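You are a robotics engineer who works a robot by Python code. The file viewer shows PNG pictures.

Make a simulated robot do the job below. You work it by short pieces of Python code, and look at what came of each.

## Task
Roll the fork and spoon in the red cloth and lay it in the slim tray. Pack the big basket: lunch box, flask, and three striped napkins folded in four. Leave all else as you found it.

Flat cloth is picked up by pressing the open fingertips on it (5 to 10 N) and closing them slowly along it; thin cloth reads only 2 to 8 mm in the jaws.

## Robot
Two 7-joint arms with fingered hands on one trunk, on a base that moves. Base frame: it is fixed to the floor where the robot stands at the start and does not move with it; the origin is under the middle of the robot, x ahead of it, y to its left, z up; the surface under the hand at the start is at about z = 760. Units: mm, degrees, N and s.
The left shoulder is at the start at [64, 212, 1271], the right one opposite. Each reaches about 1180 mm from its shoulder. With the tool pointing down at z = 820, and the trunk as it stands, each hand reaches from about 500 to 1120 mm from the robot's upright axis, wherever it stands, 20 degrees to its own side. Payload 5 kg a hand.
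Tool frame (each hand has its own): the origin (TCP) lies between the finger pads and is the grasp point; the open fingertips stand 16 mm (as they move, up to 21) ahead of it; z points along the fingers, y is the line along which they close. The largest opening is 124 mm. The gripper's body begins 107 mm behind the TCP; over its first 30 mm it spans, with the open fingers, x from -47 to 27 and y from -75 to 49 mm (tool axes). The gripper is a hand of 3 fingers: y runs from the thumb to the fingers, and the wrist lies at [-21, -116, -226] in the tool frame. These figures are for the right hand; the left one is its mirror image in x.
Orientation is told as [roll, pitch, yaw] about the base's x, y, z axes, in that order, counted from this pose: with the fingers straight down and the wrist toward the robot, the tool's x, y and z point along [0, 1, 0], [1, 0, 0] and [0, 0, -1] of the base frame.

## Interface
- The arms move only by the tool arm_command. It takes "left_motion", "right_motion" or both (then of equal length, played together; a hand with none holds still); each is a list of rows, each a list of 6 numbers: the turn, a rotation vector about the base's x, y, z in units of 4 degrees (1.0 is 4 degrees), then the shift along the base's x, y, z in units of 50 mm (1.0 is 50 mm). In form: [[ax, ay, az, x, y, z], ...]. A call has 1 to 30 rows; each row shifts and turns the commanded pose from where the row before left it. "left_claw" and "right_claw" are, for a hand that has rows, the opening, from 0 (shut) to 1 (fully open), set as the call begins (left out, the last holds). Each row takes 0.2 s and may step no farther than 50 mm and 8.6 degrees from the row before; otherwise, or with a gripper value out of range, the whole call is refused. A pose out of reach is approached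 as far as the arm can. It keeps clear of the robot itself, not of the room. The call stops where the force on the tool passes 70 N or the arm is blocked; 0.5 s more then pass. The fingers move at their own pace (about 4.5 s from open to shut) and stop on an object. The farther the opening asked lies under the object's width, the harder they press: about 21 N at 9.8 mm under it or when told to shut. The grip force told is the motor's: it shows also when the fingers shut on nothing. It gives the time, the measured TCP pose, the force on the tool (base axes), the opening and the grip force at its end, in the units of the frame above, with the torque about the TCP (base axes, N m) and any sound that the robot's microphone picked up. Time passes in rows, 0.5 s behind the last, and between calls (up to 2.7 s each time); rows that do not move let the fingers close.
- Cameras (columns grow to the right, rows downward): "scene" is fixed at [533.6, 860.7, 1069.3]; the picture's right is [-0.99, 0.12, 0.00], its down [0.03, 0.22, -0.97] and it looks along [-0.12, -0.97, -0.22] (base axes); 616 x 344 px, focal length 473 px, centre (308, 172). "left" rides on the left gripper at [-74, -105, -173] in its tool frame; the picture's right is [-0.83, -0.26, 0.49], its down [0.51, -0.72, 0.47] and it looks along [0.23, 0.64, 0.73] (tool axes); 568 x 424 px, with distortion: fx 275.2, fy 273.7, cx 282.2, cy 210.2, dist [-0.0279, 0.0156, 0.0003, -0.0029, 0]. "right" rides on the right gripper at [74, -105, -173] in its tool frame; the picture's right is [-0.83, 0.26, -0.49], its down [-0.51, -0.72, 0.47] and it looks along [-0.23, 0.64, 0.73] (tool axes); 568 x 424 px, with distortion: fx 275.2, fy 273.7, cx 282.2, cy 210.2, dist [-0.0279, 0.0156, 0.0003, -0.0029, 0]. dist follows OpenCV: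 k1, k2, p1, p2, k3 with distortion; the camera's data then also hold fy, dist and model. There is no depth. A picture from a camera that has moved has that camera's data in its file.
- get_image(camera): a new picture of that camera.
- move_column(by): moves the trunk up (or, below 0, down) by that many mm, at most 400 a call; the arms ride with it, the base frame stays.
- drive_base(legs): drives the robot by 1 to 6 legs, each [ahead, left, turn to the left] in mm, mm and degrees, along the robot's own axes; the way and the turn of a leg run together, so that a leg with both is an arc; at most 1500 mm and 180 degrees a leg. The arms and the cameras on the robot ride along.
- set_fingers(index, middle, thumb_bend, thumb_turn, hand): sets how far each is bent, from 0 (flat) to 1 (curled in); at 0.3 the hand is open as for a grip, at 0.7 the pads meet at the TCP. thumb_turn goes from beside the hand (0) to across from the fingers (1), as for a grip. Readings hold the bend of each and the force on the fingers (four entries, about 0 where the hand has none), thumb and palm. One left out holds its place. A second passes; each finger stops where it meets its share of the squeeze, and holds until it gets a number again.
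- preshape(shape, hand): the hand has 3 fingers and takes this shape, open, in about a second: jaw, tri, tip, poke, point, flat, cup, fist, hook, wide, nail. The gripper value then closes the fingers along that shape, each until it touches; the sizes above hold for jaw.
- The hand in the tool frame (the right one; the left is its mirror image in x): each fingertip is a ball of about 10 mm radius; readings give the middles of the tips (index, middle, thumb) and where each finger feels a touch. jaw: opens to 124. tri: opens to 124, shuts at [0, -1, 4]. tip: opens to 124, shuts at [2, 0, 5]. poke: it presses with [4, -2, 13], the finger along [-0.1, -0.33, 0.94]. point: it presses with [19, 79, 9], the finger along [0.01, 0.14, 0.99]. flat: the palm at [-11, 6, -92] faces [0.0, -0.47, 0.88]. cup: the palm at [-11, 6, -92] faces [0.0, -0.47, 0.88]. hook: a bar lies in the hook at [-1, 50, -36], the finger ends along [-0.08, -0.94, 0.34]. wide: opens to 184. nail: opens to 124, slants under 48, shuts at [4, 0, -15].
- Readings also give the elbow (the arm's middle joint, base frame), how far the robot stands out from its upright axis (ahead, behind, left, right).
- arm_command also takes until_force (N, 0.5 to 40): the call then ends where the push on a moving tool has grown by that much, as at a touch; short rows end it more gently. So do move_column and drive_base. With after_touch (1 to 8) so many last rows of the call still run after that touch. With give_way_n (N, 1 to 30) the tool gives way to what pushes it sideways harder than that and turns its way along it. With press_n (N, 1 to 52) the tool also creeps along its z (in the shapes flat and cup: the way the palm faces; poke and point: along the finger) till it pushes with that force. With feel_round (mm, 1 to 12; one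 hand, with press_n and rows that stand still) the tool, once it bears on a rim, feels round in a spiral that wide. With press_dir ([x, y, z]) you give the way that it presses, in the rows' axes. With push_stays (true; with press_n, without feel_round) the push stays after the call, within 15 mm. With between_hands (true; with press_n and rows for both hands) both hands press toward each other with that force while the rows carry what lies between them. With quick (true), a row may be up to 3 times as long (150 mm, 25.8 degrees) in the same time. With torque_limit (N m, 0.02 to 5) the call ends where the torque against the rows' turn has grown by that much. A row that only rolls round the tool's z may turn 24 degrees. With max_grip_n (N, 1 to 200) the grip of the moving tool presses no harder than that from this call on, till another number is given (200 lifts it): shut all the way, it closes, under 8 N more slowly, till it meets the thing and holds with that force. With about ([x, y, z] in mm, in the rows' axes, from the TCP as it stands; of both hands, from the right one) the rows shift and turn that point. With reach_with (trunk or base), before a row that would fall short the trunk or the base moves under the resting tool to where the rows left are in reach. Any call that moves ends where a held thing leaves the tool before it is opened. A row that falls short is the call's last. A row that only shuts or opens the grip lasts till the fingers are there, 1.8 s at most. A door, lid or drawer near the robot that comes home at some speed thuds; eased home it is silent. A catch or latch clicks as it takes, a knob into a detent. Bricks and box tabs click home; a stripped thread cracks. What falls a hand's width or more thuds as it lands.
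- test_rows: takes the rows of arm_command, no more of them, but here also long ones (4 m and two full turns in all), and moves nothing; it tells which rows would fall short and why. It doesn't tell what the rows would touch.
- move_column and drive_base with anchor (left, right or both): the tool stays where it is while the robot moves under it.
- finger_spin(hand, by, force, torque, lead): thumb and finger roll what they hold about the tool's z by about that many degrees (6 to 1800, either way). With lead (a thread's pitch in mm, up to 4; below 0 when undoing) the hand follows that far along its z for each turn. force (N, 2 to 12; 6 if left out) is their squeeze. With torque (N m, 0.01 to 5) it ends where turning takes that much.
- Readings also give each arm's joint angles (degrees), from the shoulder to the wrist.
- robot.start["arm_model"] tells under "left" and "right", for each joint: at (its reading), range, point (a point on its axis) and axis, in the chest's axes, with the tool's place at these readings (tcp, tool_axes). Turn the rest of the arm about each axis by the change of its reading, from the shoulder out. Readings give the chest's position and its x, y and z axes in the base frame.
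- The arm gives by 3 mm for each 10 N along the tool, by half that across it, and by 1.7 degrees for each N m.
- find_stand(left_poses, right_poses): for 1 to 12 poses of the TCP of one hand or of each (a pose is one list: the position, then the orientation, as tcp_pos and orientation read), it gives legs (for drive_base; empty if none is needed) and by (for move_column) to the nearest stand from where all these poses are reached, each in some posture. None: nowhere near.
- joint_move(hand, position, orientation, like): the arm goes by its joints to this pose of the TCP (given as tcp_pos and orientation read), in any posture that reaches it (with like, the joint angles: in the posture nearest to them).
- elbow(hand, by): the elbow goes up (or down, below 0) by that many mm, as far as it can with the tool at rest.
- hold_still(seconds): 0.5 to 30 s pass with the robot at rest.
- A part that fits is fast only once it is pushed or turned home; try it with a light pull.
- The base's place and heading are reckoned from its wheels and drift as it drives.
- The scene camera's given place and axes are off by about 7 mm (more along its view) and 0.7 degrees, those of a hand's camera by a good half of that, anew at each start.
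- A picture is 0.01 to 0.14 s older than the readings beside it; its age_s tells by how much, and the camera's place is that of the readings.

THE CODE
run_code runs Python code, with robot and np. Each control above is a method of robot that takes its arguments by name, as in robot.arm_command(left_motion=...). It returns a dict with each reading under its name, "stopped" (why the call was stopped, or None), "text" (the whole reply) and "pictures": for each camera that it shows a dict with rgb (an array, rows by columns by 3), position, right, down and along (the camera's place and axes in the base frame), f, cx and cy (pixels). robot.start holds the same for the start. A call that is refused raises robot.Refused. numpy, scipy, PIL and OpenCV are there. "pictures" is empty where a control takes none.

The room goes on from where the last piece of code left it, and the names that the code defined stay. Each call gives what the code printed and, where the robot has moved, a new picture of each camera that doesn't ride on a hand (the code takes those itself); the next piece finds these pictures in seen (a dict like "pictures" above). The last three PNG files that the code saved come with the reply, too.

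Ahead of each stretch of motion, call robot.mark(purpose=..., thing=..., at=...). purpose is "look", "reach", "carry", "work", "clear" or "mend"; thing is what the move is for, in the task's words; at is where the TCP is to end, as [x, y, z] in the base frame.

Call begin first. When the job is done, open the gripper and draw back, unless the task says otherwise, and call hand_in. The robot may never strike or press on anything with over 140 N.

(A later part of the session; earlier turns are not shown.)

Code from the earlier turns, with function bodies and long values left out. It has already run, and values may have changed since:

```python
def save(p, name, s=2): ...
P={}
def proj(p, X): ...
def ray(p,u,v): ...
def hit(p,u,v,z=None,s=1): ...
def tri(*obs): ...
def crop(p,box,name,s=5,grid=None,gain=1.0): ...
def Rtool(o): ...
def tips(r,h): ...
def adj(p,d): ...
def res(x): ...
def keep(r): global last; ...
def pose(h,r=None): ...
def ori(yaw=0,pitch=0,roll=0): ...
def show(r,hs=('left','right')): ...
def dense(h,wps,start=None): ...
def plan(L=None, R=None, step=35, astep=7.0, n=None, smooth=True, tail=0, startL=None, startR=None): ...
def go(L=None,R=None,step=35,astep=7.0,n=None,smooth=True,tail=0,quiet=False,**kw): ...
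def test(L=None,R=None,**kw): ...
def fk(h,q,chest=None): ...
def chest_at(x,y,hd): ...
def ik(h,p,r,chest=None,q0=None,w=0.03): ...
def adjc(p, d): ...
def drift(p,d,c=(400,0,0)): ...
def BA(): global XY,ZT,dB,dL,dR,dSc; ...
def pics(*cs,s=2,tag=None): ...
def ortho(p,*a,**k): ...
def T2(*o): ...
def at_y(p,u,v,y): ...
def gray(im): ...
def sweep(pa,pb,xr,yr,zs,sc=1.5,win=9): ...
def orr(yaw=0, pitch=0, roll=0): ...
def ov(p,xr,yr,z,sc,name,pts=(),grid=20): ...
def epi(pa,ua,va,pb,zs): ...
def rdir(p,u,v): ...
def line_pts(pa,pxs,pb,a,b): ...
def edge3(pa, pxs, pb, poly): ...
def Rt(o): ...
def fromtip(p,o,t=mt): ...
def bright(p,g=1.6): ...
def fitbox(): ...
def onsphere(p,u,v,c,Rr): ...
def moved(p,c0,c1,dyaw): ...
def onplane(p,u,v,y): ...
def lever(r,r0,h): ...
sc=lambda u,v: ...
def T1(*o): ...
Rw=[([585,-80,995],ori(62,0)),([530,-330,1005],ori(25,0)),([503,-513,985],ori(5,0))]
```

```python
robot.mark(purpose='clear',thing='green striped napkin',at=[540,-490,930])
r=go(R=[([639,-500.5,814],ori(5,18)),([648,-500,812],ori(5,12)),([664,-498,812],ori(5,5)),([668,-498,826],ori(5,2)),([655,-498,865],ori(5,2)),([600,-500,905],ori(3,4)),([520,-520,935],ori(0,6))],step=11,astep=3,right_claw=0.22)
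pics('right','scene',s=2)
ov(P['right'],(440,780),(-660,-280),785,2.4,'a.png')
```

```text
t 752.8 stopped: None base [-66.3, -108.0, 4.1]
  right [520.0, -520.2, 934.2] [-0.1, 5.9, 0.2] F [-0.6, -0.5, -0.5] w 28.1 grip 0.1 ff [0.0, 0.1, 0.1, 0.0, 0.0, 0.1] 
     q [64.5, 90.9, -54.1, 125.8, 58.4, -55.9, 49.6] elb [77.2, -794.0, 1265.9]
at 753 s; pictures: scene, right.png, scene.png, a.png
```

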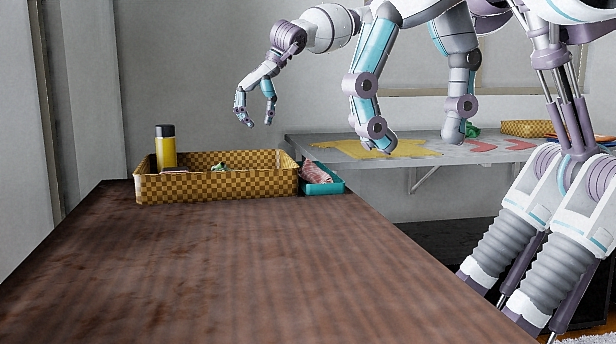

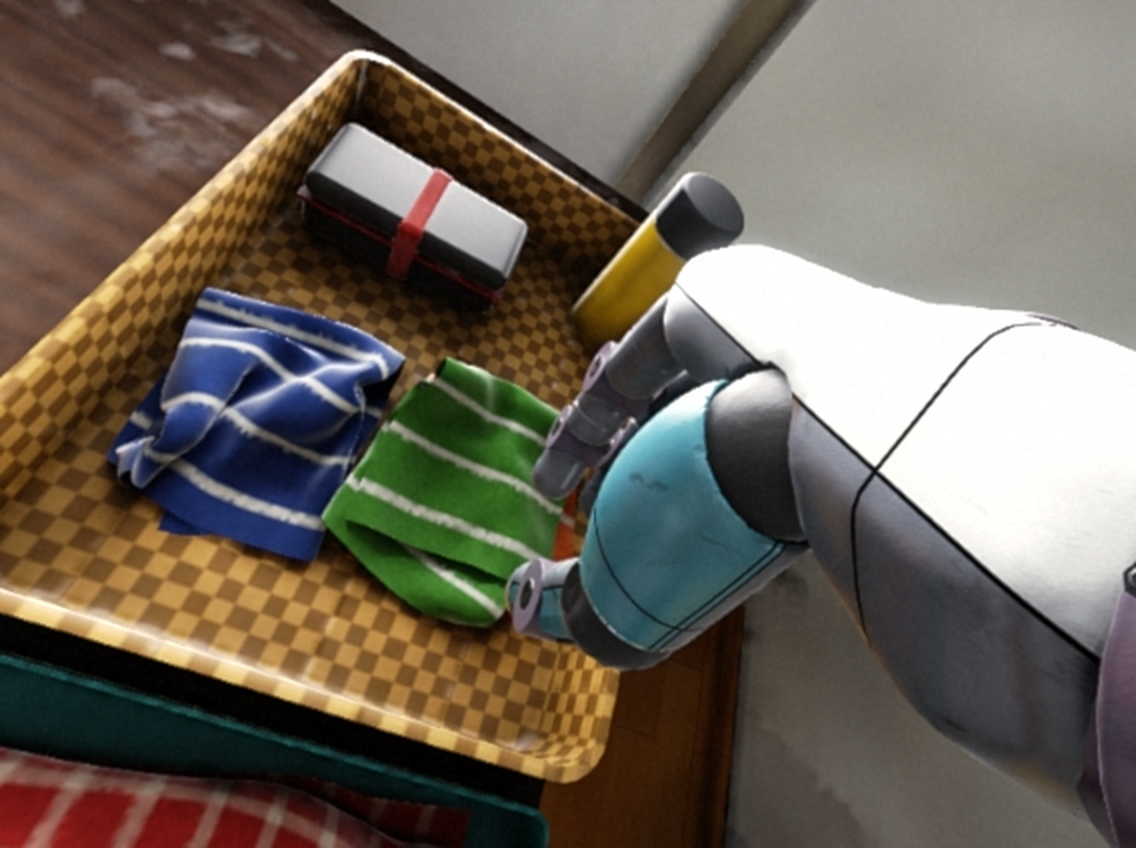

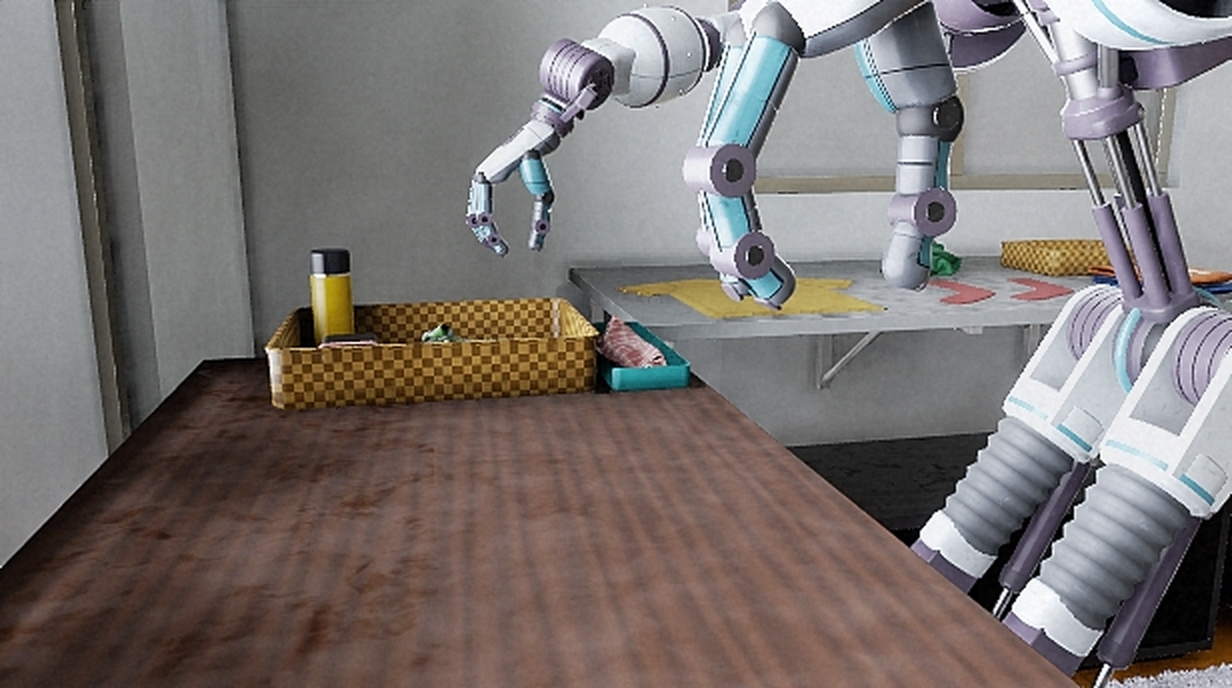

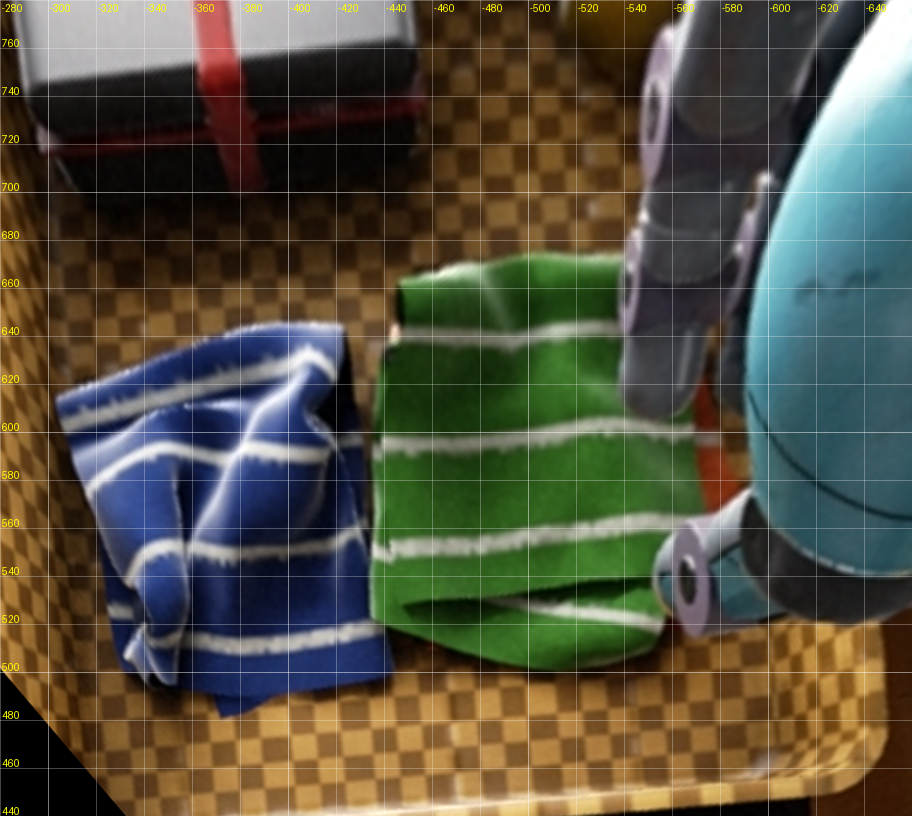

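```python
robot.mark(purpose='clear',thing='green striped napkin',at=[480,-600,945])
Rw=[([480,-600,945],ori(-8,8))]
t=test(None,Rw)
r=go(R=Rw,step=22)
PG2=dict(P)
pics('right',s=2)
ov(P['right'],(440,780),(-660,-280),785,2.4,'a.png')
crop(P['right'],(100,120,300,310),'b.png',5,10,1.6)
```

```text
2 rows: every row is in reach
right fingertips at the last pose, as now bent (base frame): [[504.0, -595.0, 937.0], [501.0, -619.0, 937.0], [456.0, -597.0, 946.0]]
t 754.4 stopped: None base [-66.3, -108.0, 4.1]
  right [480.3, -600.1, 945.1] [0.1, 8.0, -8.2] F [-0.2, -0.4, -0.4] w 28.1 grip 0.0 ff [0.1, 0.0, 0.0, 0.0, 0.0, 0.0] 
     q [64.9, 101.5, -58.1, 125.1, 63.9, -50.1, 51.1] elb [19.0, -793.8, 1330.0]
at 754 s; pictures: scene, right.png, a.png, b.png
```

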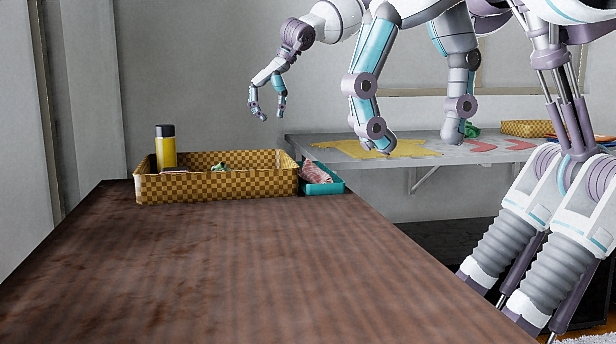

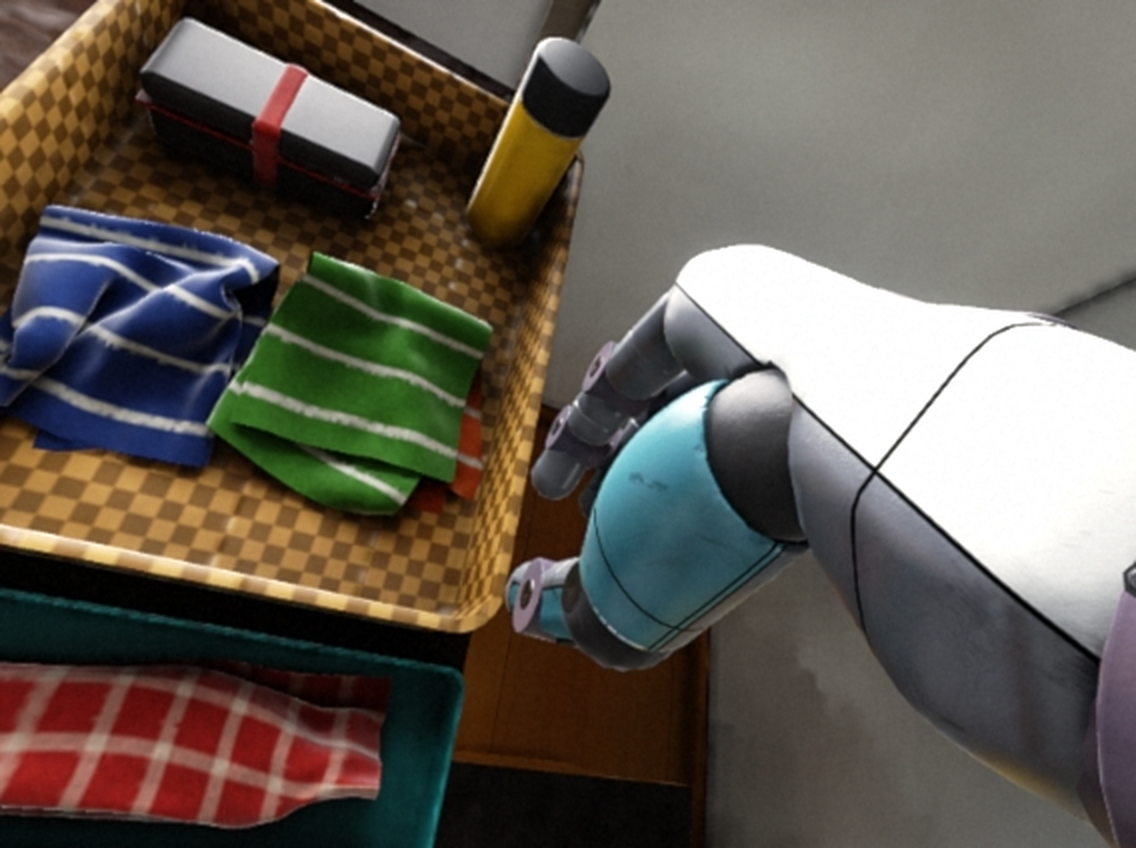

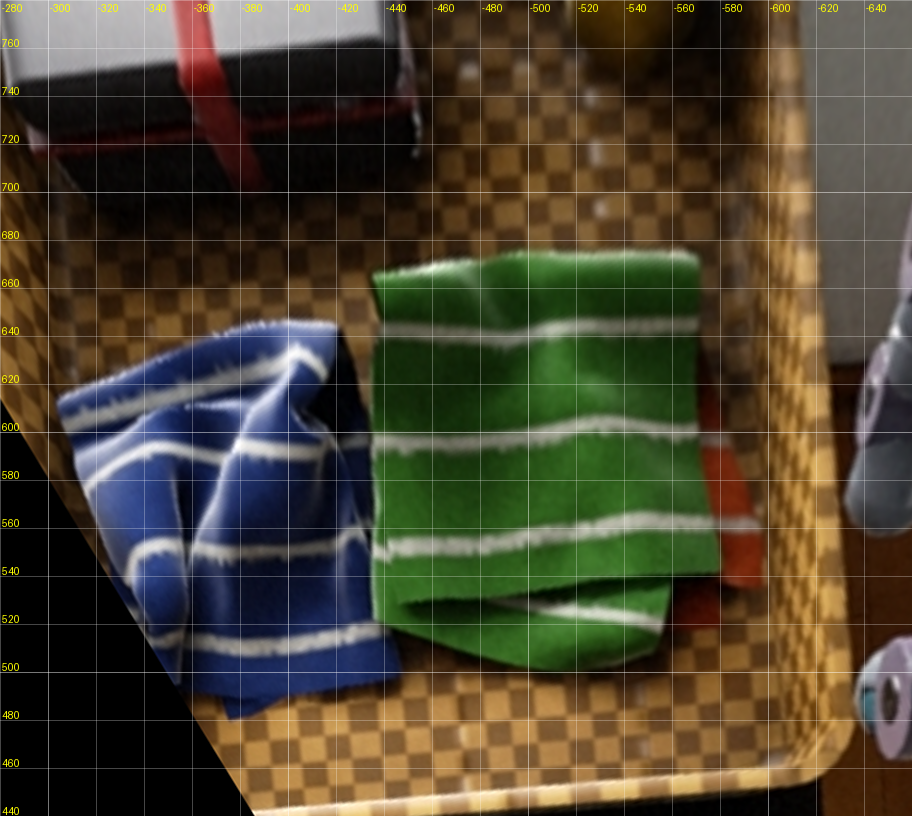

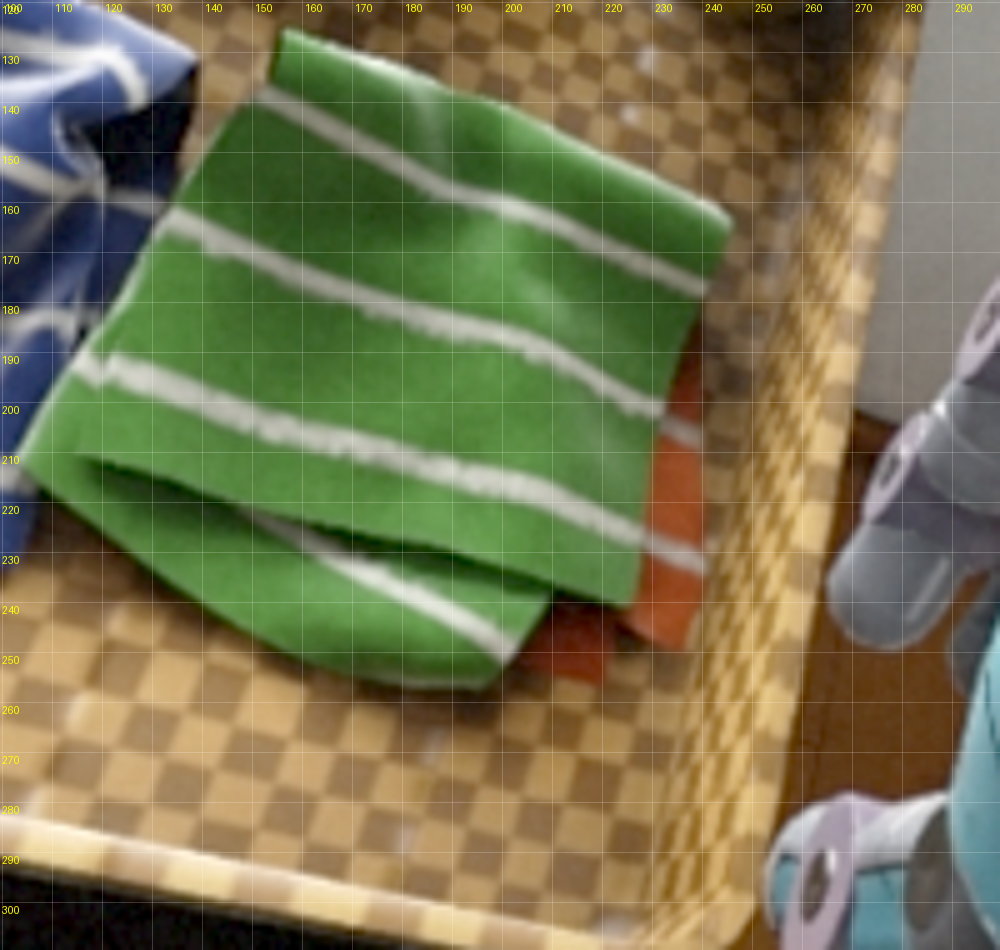

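```python
A,B=PG2['right'],P['right']
for nm,a,b in [('green far-left',(445,358),(314,252)),('green near-left',(325,518),(209,423)),('green top s7 left',(350,478),(230,381)),('green low s1 end',(501,612),(404,501)),('blue far-left',(208,288),(50,205)),('blue far-right',(404,357),(278,264)),('blue near-right',(311,561),(207,466)),('blue L3 corner',(160,528),(35,447)),('blue pleat',(250,368),(110,283)),('blue pleat2',(222,404),(82,322)),('blue bump',(290,380),(160,290))]:
    print(nm,T2((A,*a),(B,*b)))
print('green top corner',hit(B,451,483,790,2).round(),'low corner',hit(B,392,514,775,2).round(),'far right',hit(B,493,326,800,2).round())
crop(A,(45,135,215,290),'a.png',6,10,1.7)
crop(B,(0,90,150,245),'b.png',6,10,1.7)
```

```text
green far-left (array([ 631.3, -446.1,  830.2]), array([0.8, 0.8]))
green near-left (array([ 523.6, -436.5,  784.2]), array([0.1, 0.1]))
green top s7 left (array([ 548. , -436.5,  794.3]), array([0.3, 0.3]))
green low s1 end (array([ 521. , -555.8,  781.9]), array([0.7, 0.7]))
blue far-left (array([ 614.9, -303.2,  783.7]), array([0.1, 0.1]))
blue far-right (array([ 639.8, -422.2,  791.2]), array([0.5, 0.5]))
blue near-right (array([ 504.6, -442.6,  762.4]), array([0.8, 0.8]))
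blue L3 corner (array([ 485. , -367.2,  764.4]), array([0.1, 0.1]))
blue pleat (array([ 582.4, -352.3,  783.6]), array([0.1, 0.1]))
blue pleat2 (array([ 555. , -353.3,  780.7]), array([0.5, 0.5]))
blue bump (array([ 590.2, -374.1,  782.5]), array([1.3, 1.3]))
green top corner [ 540. -579.  790.] low corner [ 512. -552.  775.] far right [ 664. -568.  800.]
at 754 s; pictures: a.png, b.png
```

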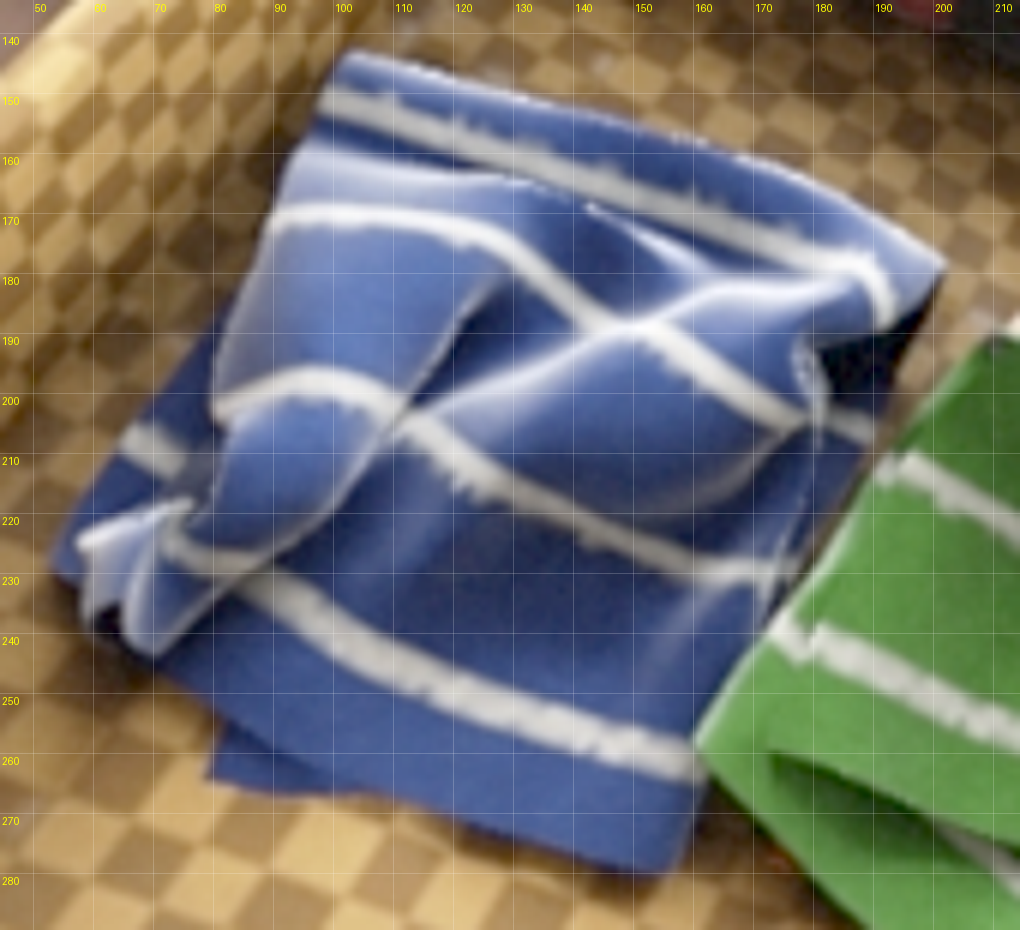

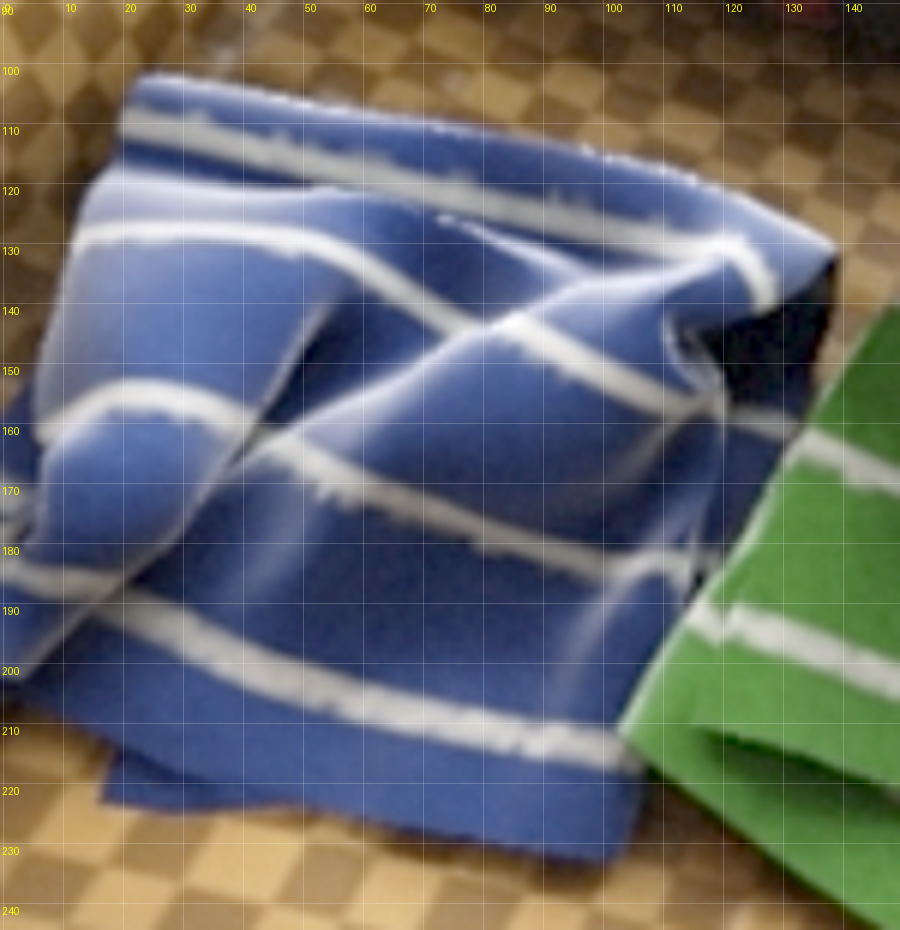

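```python
pics('scene',s=0)
crop(P['scene'],(195,150,245,180),'c.png',20,5,1.2)
crop(A,(160,165,295,320),'a.png',6,10,1.6)
for nm,a,b in [('ridge mid',(490,376),(382,274)),('s5 left',(428,377),(301,276)),('s6 left',(388,424),(266,324)),('s5 mid',(497,417),(378,314))]:
    print(nm,T2((A,*a),(B,*b)))
```

```text
ridge mid (array([ 674.9, -480.3,  779.9]), array([2.2, 2.2]))
s5 left (array([ 622.8, -443.2,  813.7]), array([0.3, 0.3]))
s6 left (array([ 587. , -438.2,  802.2]), array([1., 1.]))
s5 mid (array([ 622.8, -493.6,  812.9]), array([0.8, 0.8]))
at 754 s; pictures: c.png, a.png
```

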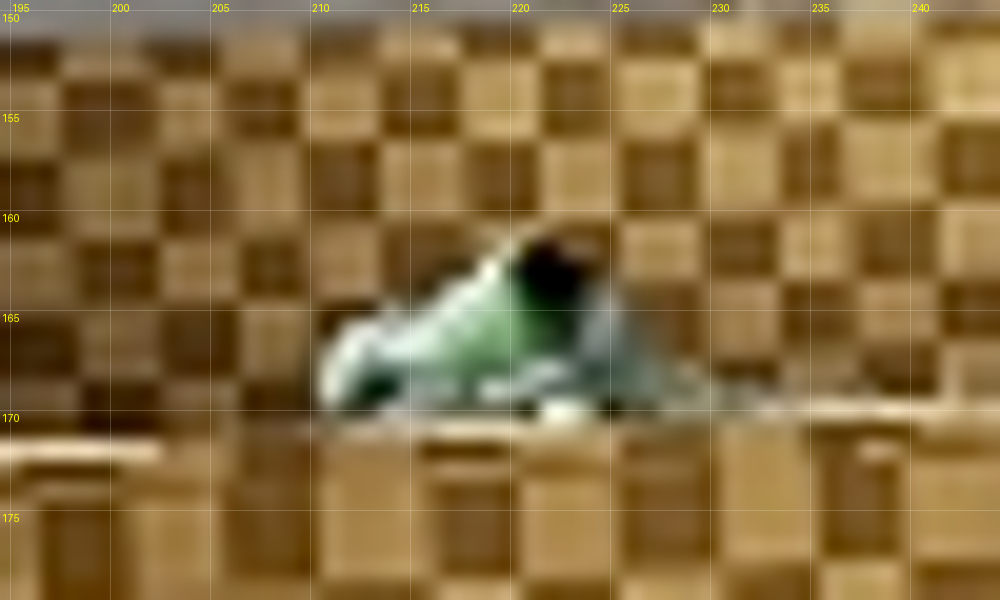

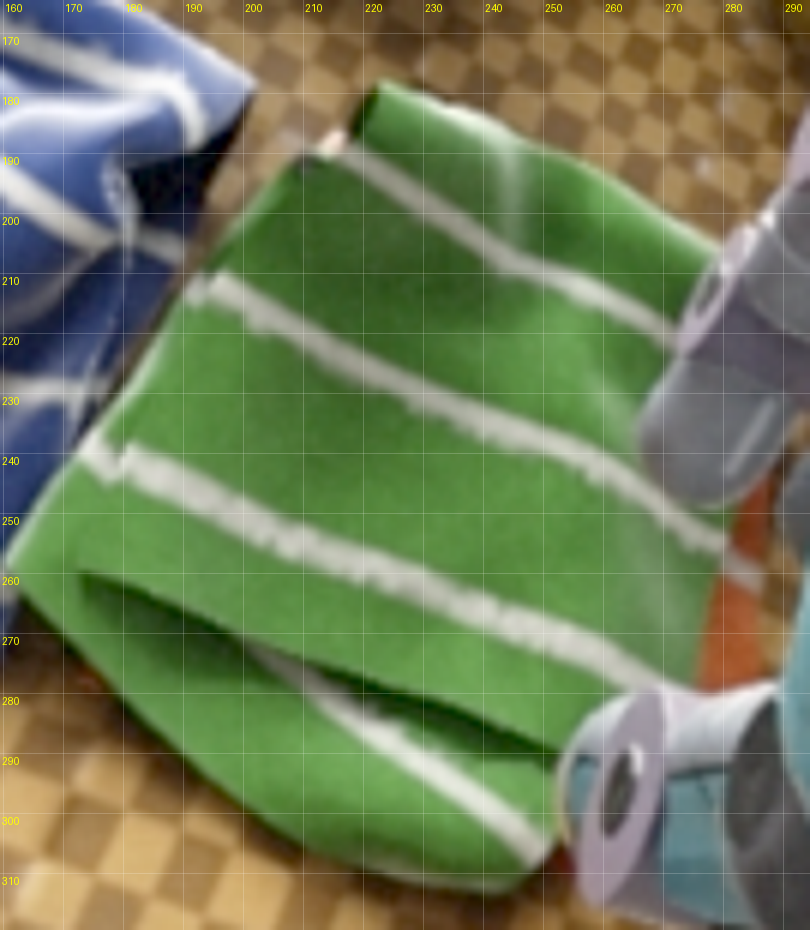

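```python
robot.mark(purpose='work',thing='green striped napkin',at=[632,-458,797])
r=go(R=[([580,-500,905],ori(2,3)),([631,-458,856],ori(5,0))],step=26,right_claw=0.06)
r=go(R=[([633,-458,786],ori(5,0))],step=5,until_force=4)
pics('right',s=2)
```

```text
t 756.7 stopped: None base [-66.2, -108.0, 4.1]
  right [631.3, -458.6, 855.9] [0.0, 0.1, 5.0] F [-0.6, -0.1, -0.3] w 7.0 grip 0.1 ff [0.0, 0.0, 0.0, 0.0, 0.0, 0.0] 
     q [65.3, 72.7, -56.8, 113.1, 45.7, -54.1, 47.2] elb [171.1, -754.9, 1153.1]
t 760.0 stopped: None base [-66.3, -108.0, 4.1]
  right [631.9, -458.0, 788.0] [0.0, -0.1, 5.0] F [0.3, -0.8, 3.5] w 7.0 grip 0.0 ff [0.0, 0.0, 0.1, 0.0, 0.0, 0.0] 
     q [60.5, 69.5, -57.8, 108.8, 39.7, -49.4, 49.0] elb [174.1, -744.8, 1123.0]
at 760 s; pictures: scene, right.png
```

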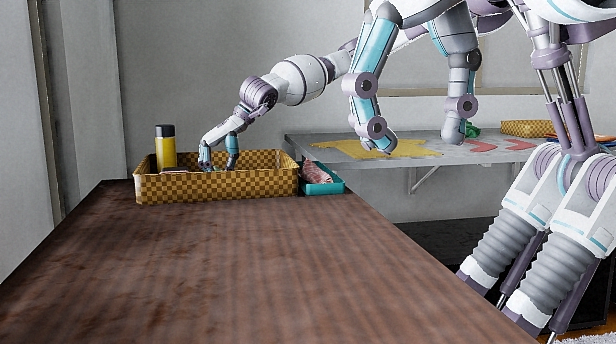

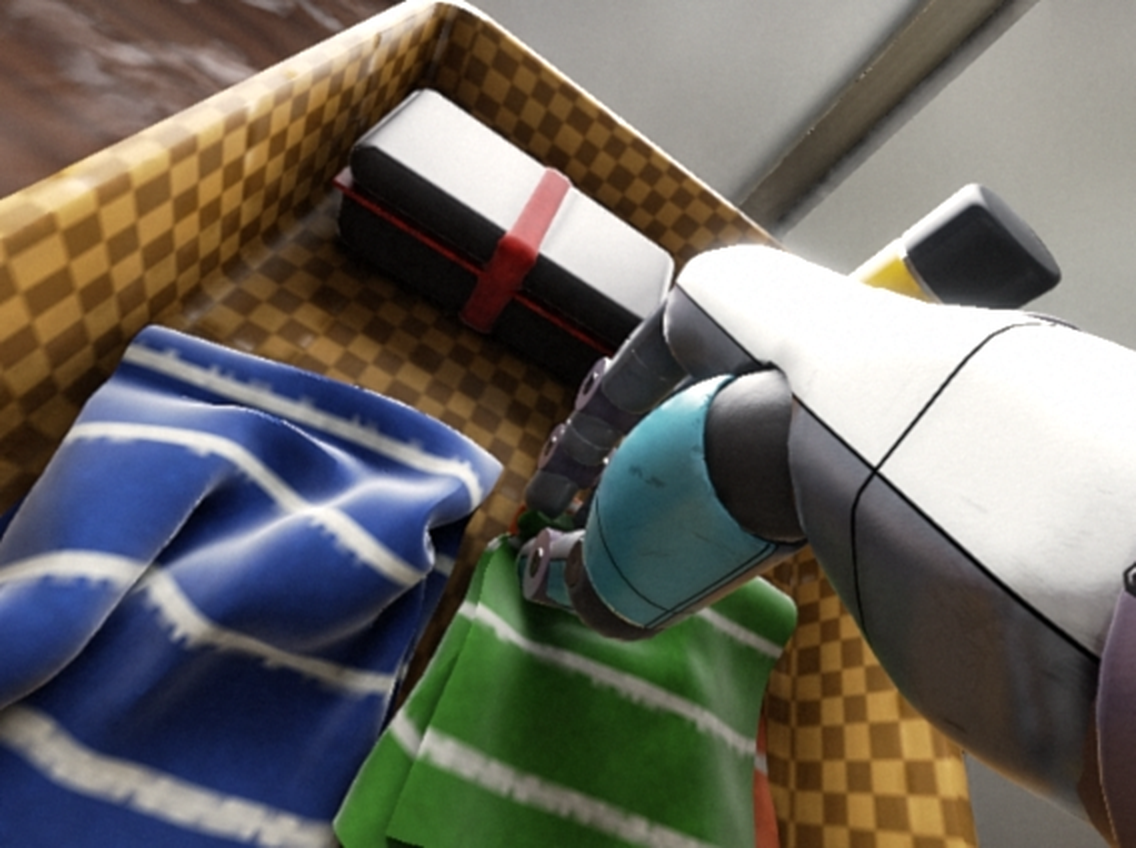

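```python
robot.mark(purpose='clear',thing='green striped napkin',at=[470,-590,1010])
r=go(R=[([632,-458,815],ori(5,0)),([630,-459,870],ori(5,0))],step=16)
r=go(R=[([570,-510,960],ori(0,4)),([470,-590,1010],ori(-5,10))],step=30,right_claw=0.6,tail=2)
pics('right','scene',s=2)
ov(P['right'],(280,860),(-680,-240),785,1.8,'a.png')
```

```text
t 761.8 stopped: None base [-66.3, -108.0, 4.1]
  right [630.6, -459.1, 868.1] [0.0, -0.1, 5.0] F [-0.4, -0.2, -0.4] w 8.3 grip 0.1 ff [0.1, 0.0, 0.0, 0.1, 0.0, 0.0] 
     q [65.6, 73.2, -56.0, 113.9, 46.6, -54.9, 46.9] elb [169.0, -757.1, 1158.2]
t 765.1 stopped: None base [-66.3, -108.0, 4.1]
  right [469.8, -590.2, 1010.4] [0.0, 10.0, -5.0] F [-0.2, -0.7, -0.1] w 72.5 grip 0.1 ff [0.1, 0.0, 0.0, 0.1, 0.0, 0.0] 
     q [70.0, 103.3, -54.2, 126.6, 74.6, -56.9, 42.5] elb [2.0, -793.0, 1341.9]
at 765 s; pictures: scene, right.png, scene.png, a.png
```

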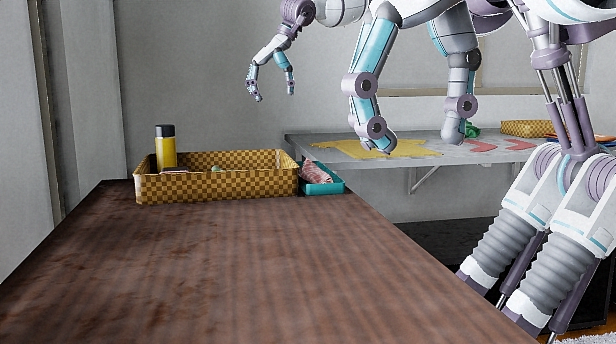

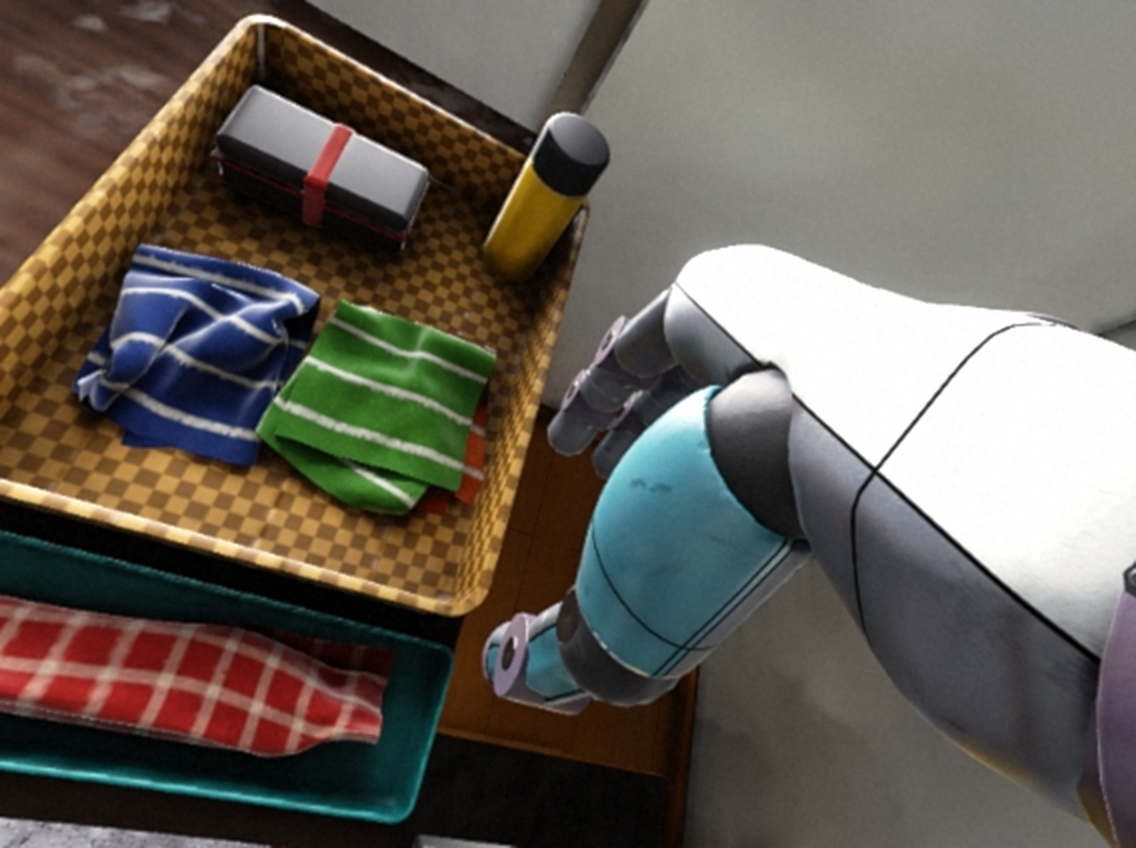

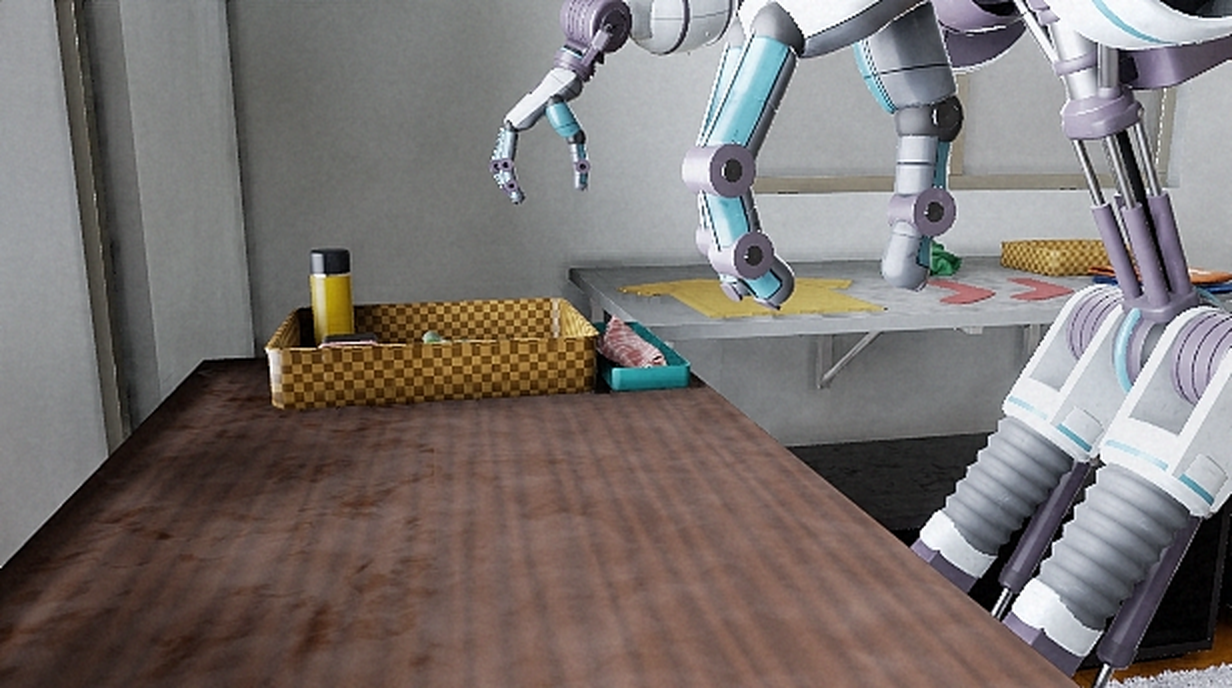

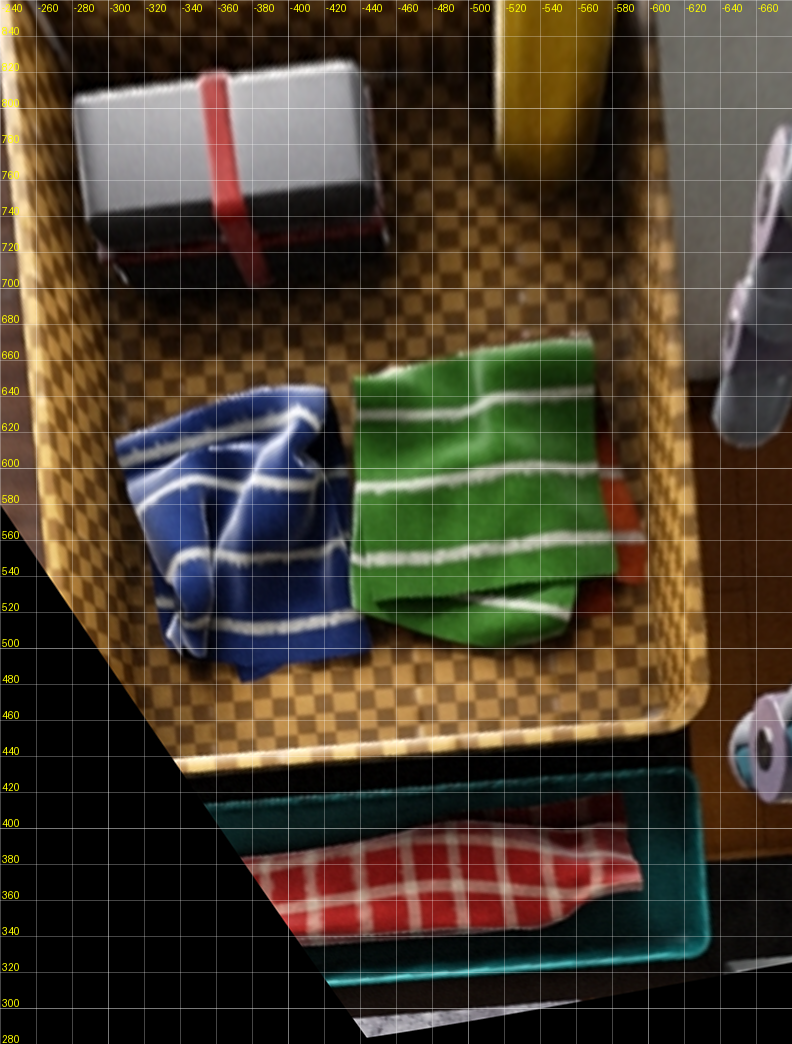

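Request:
hand_in()

```text
Handed in.
```

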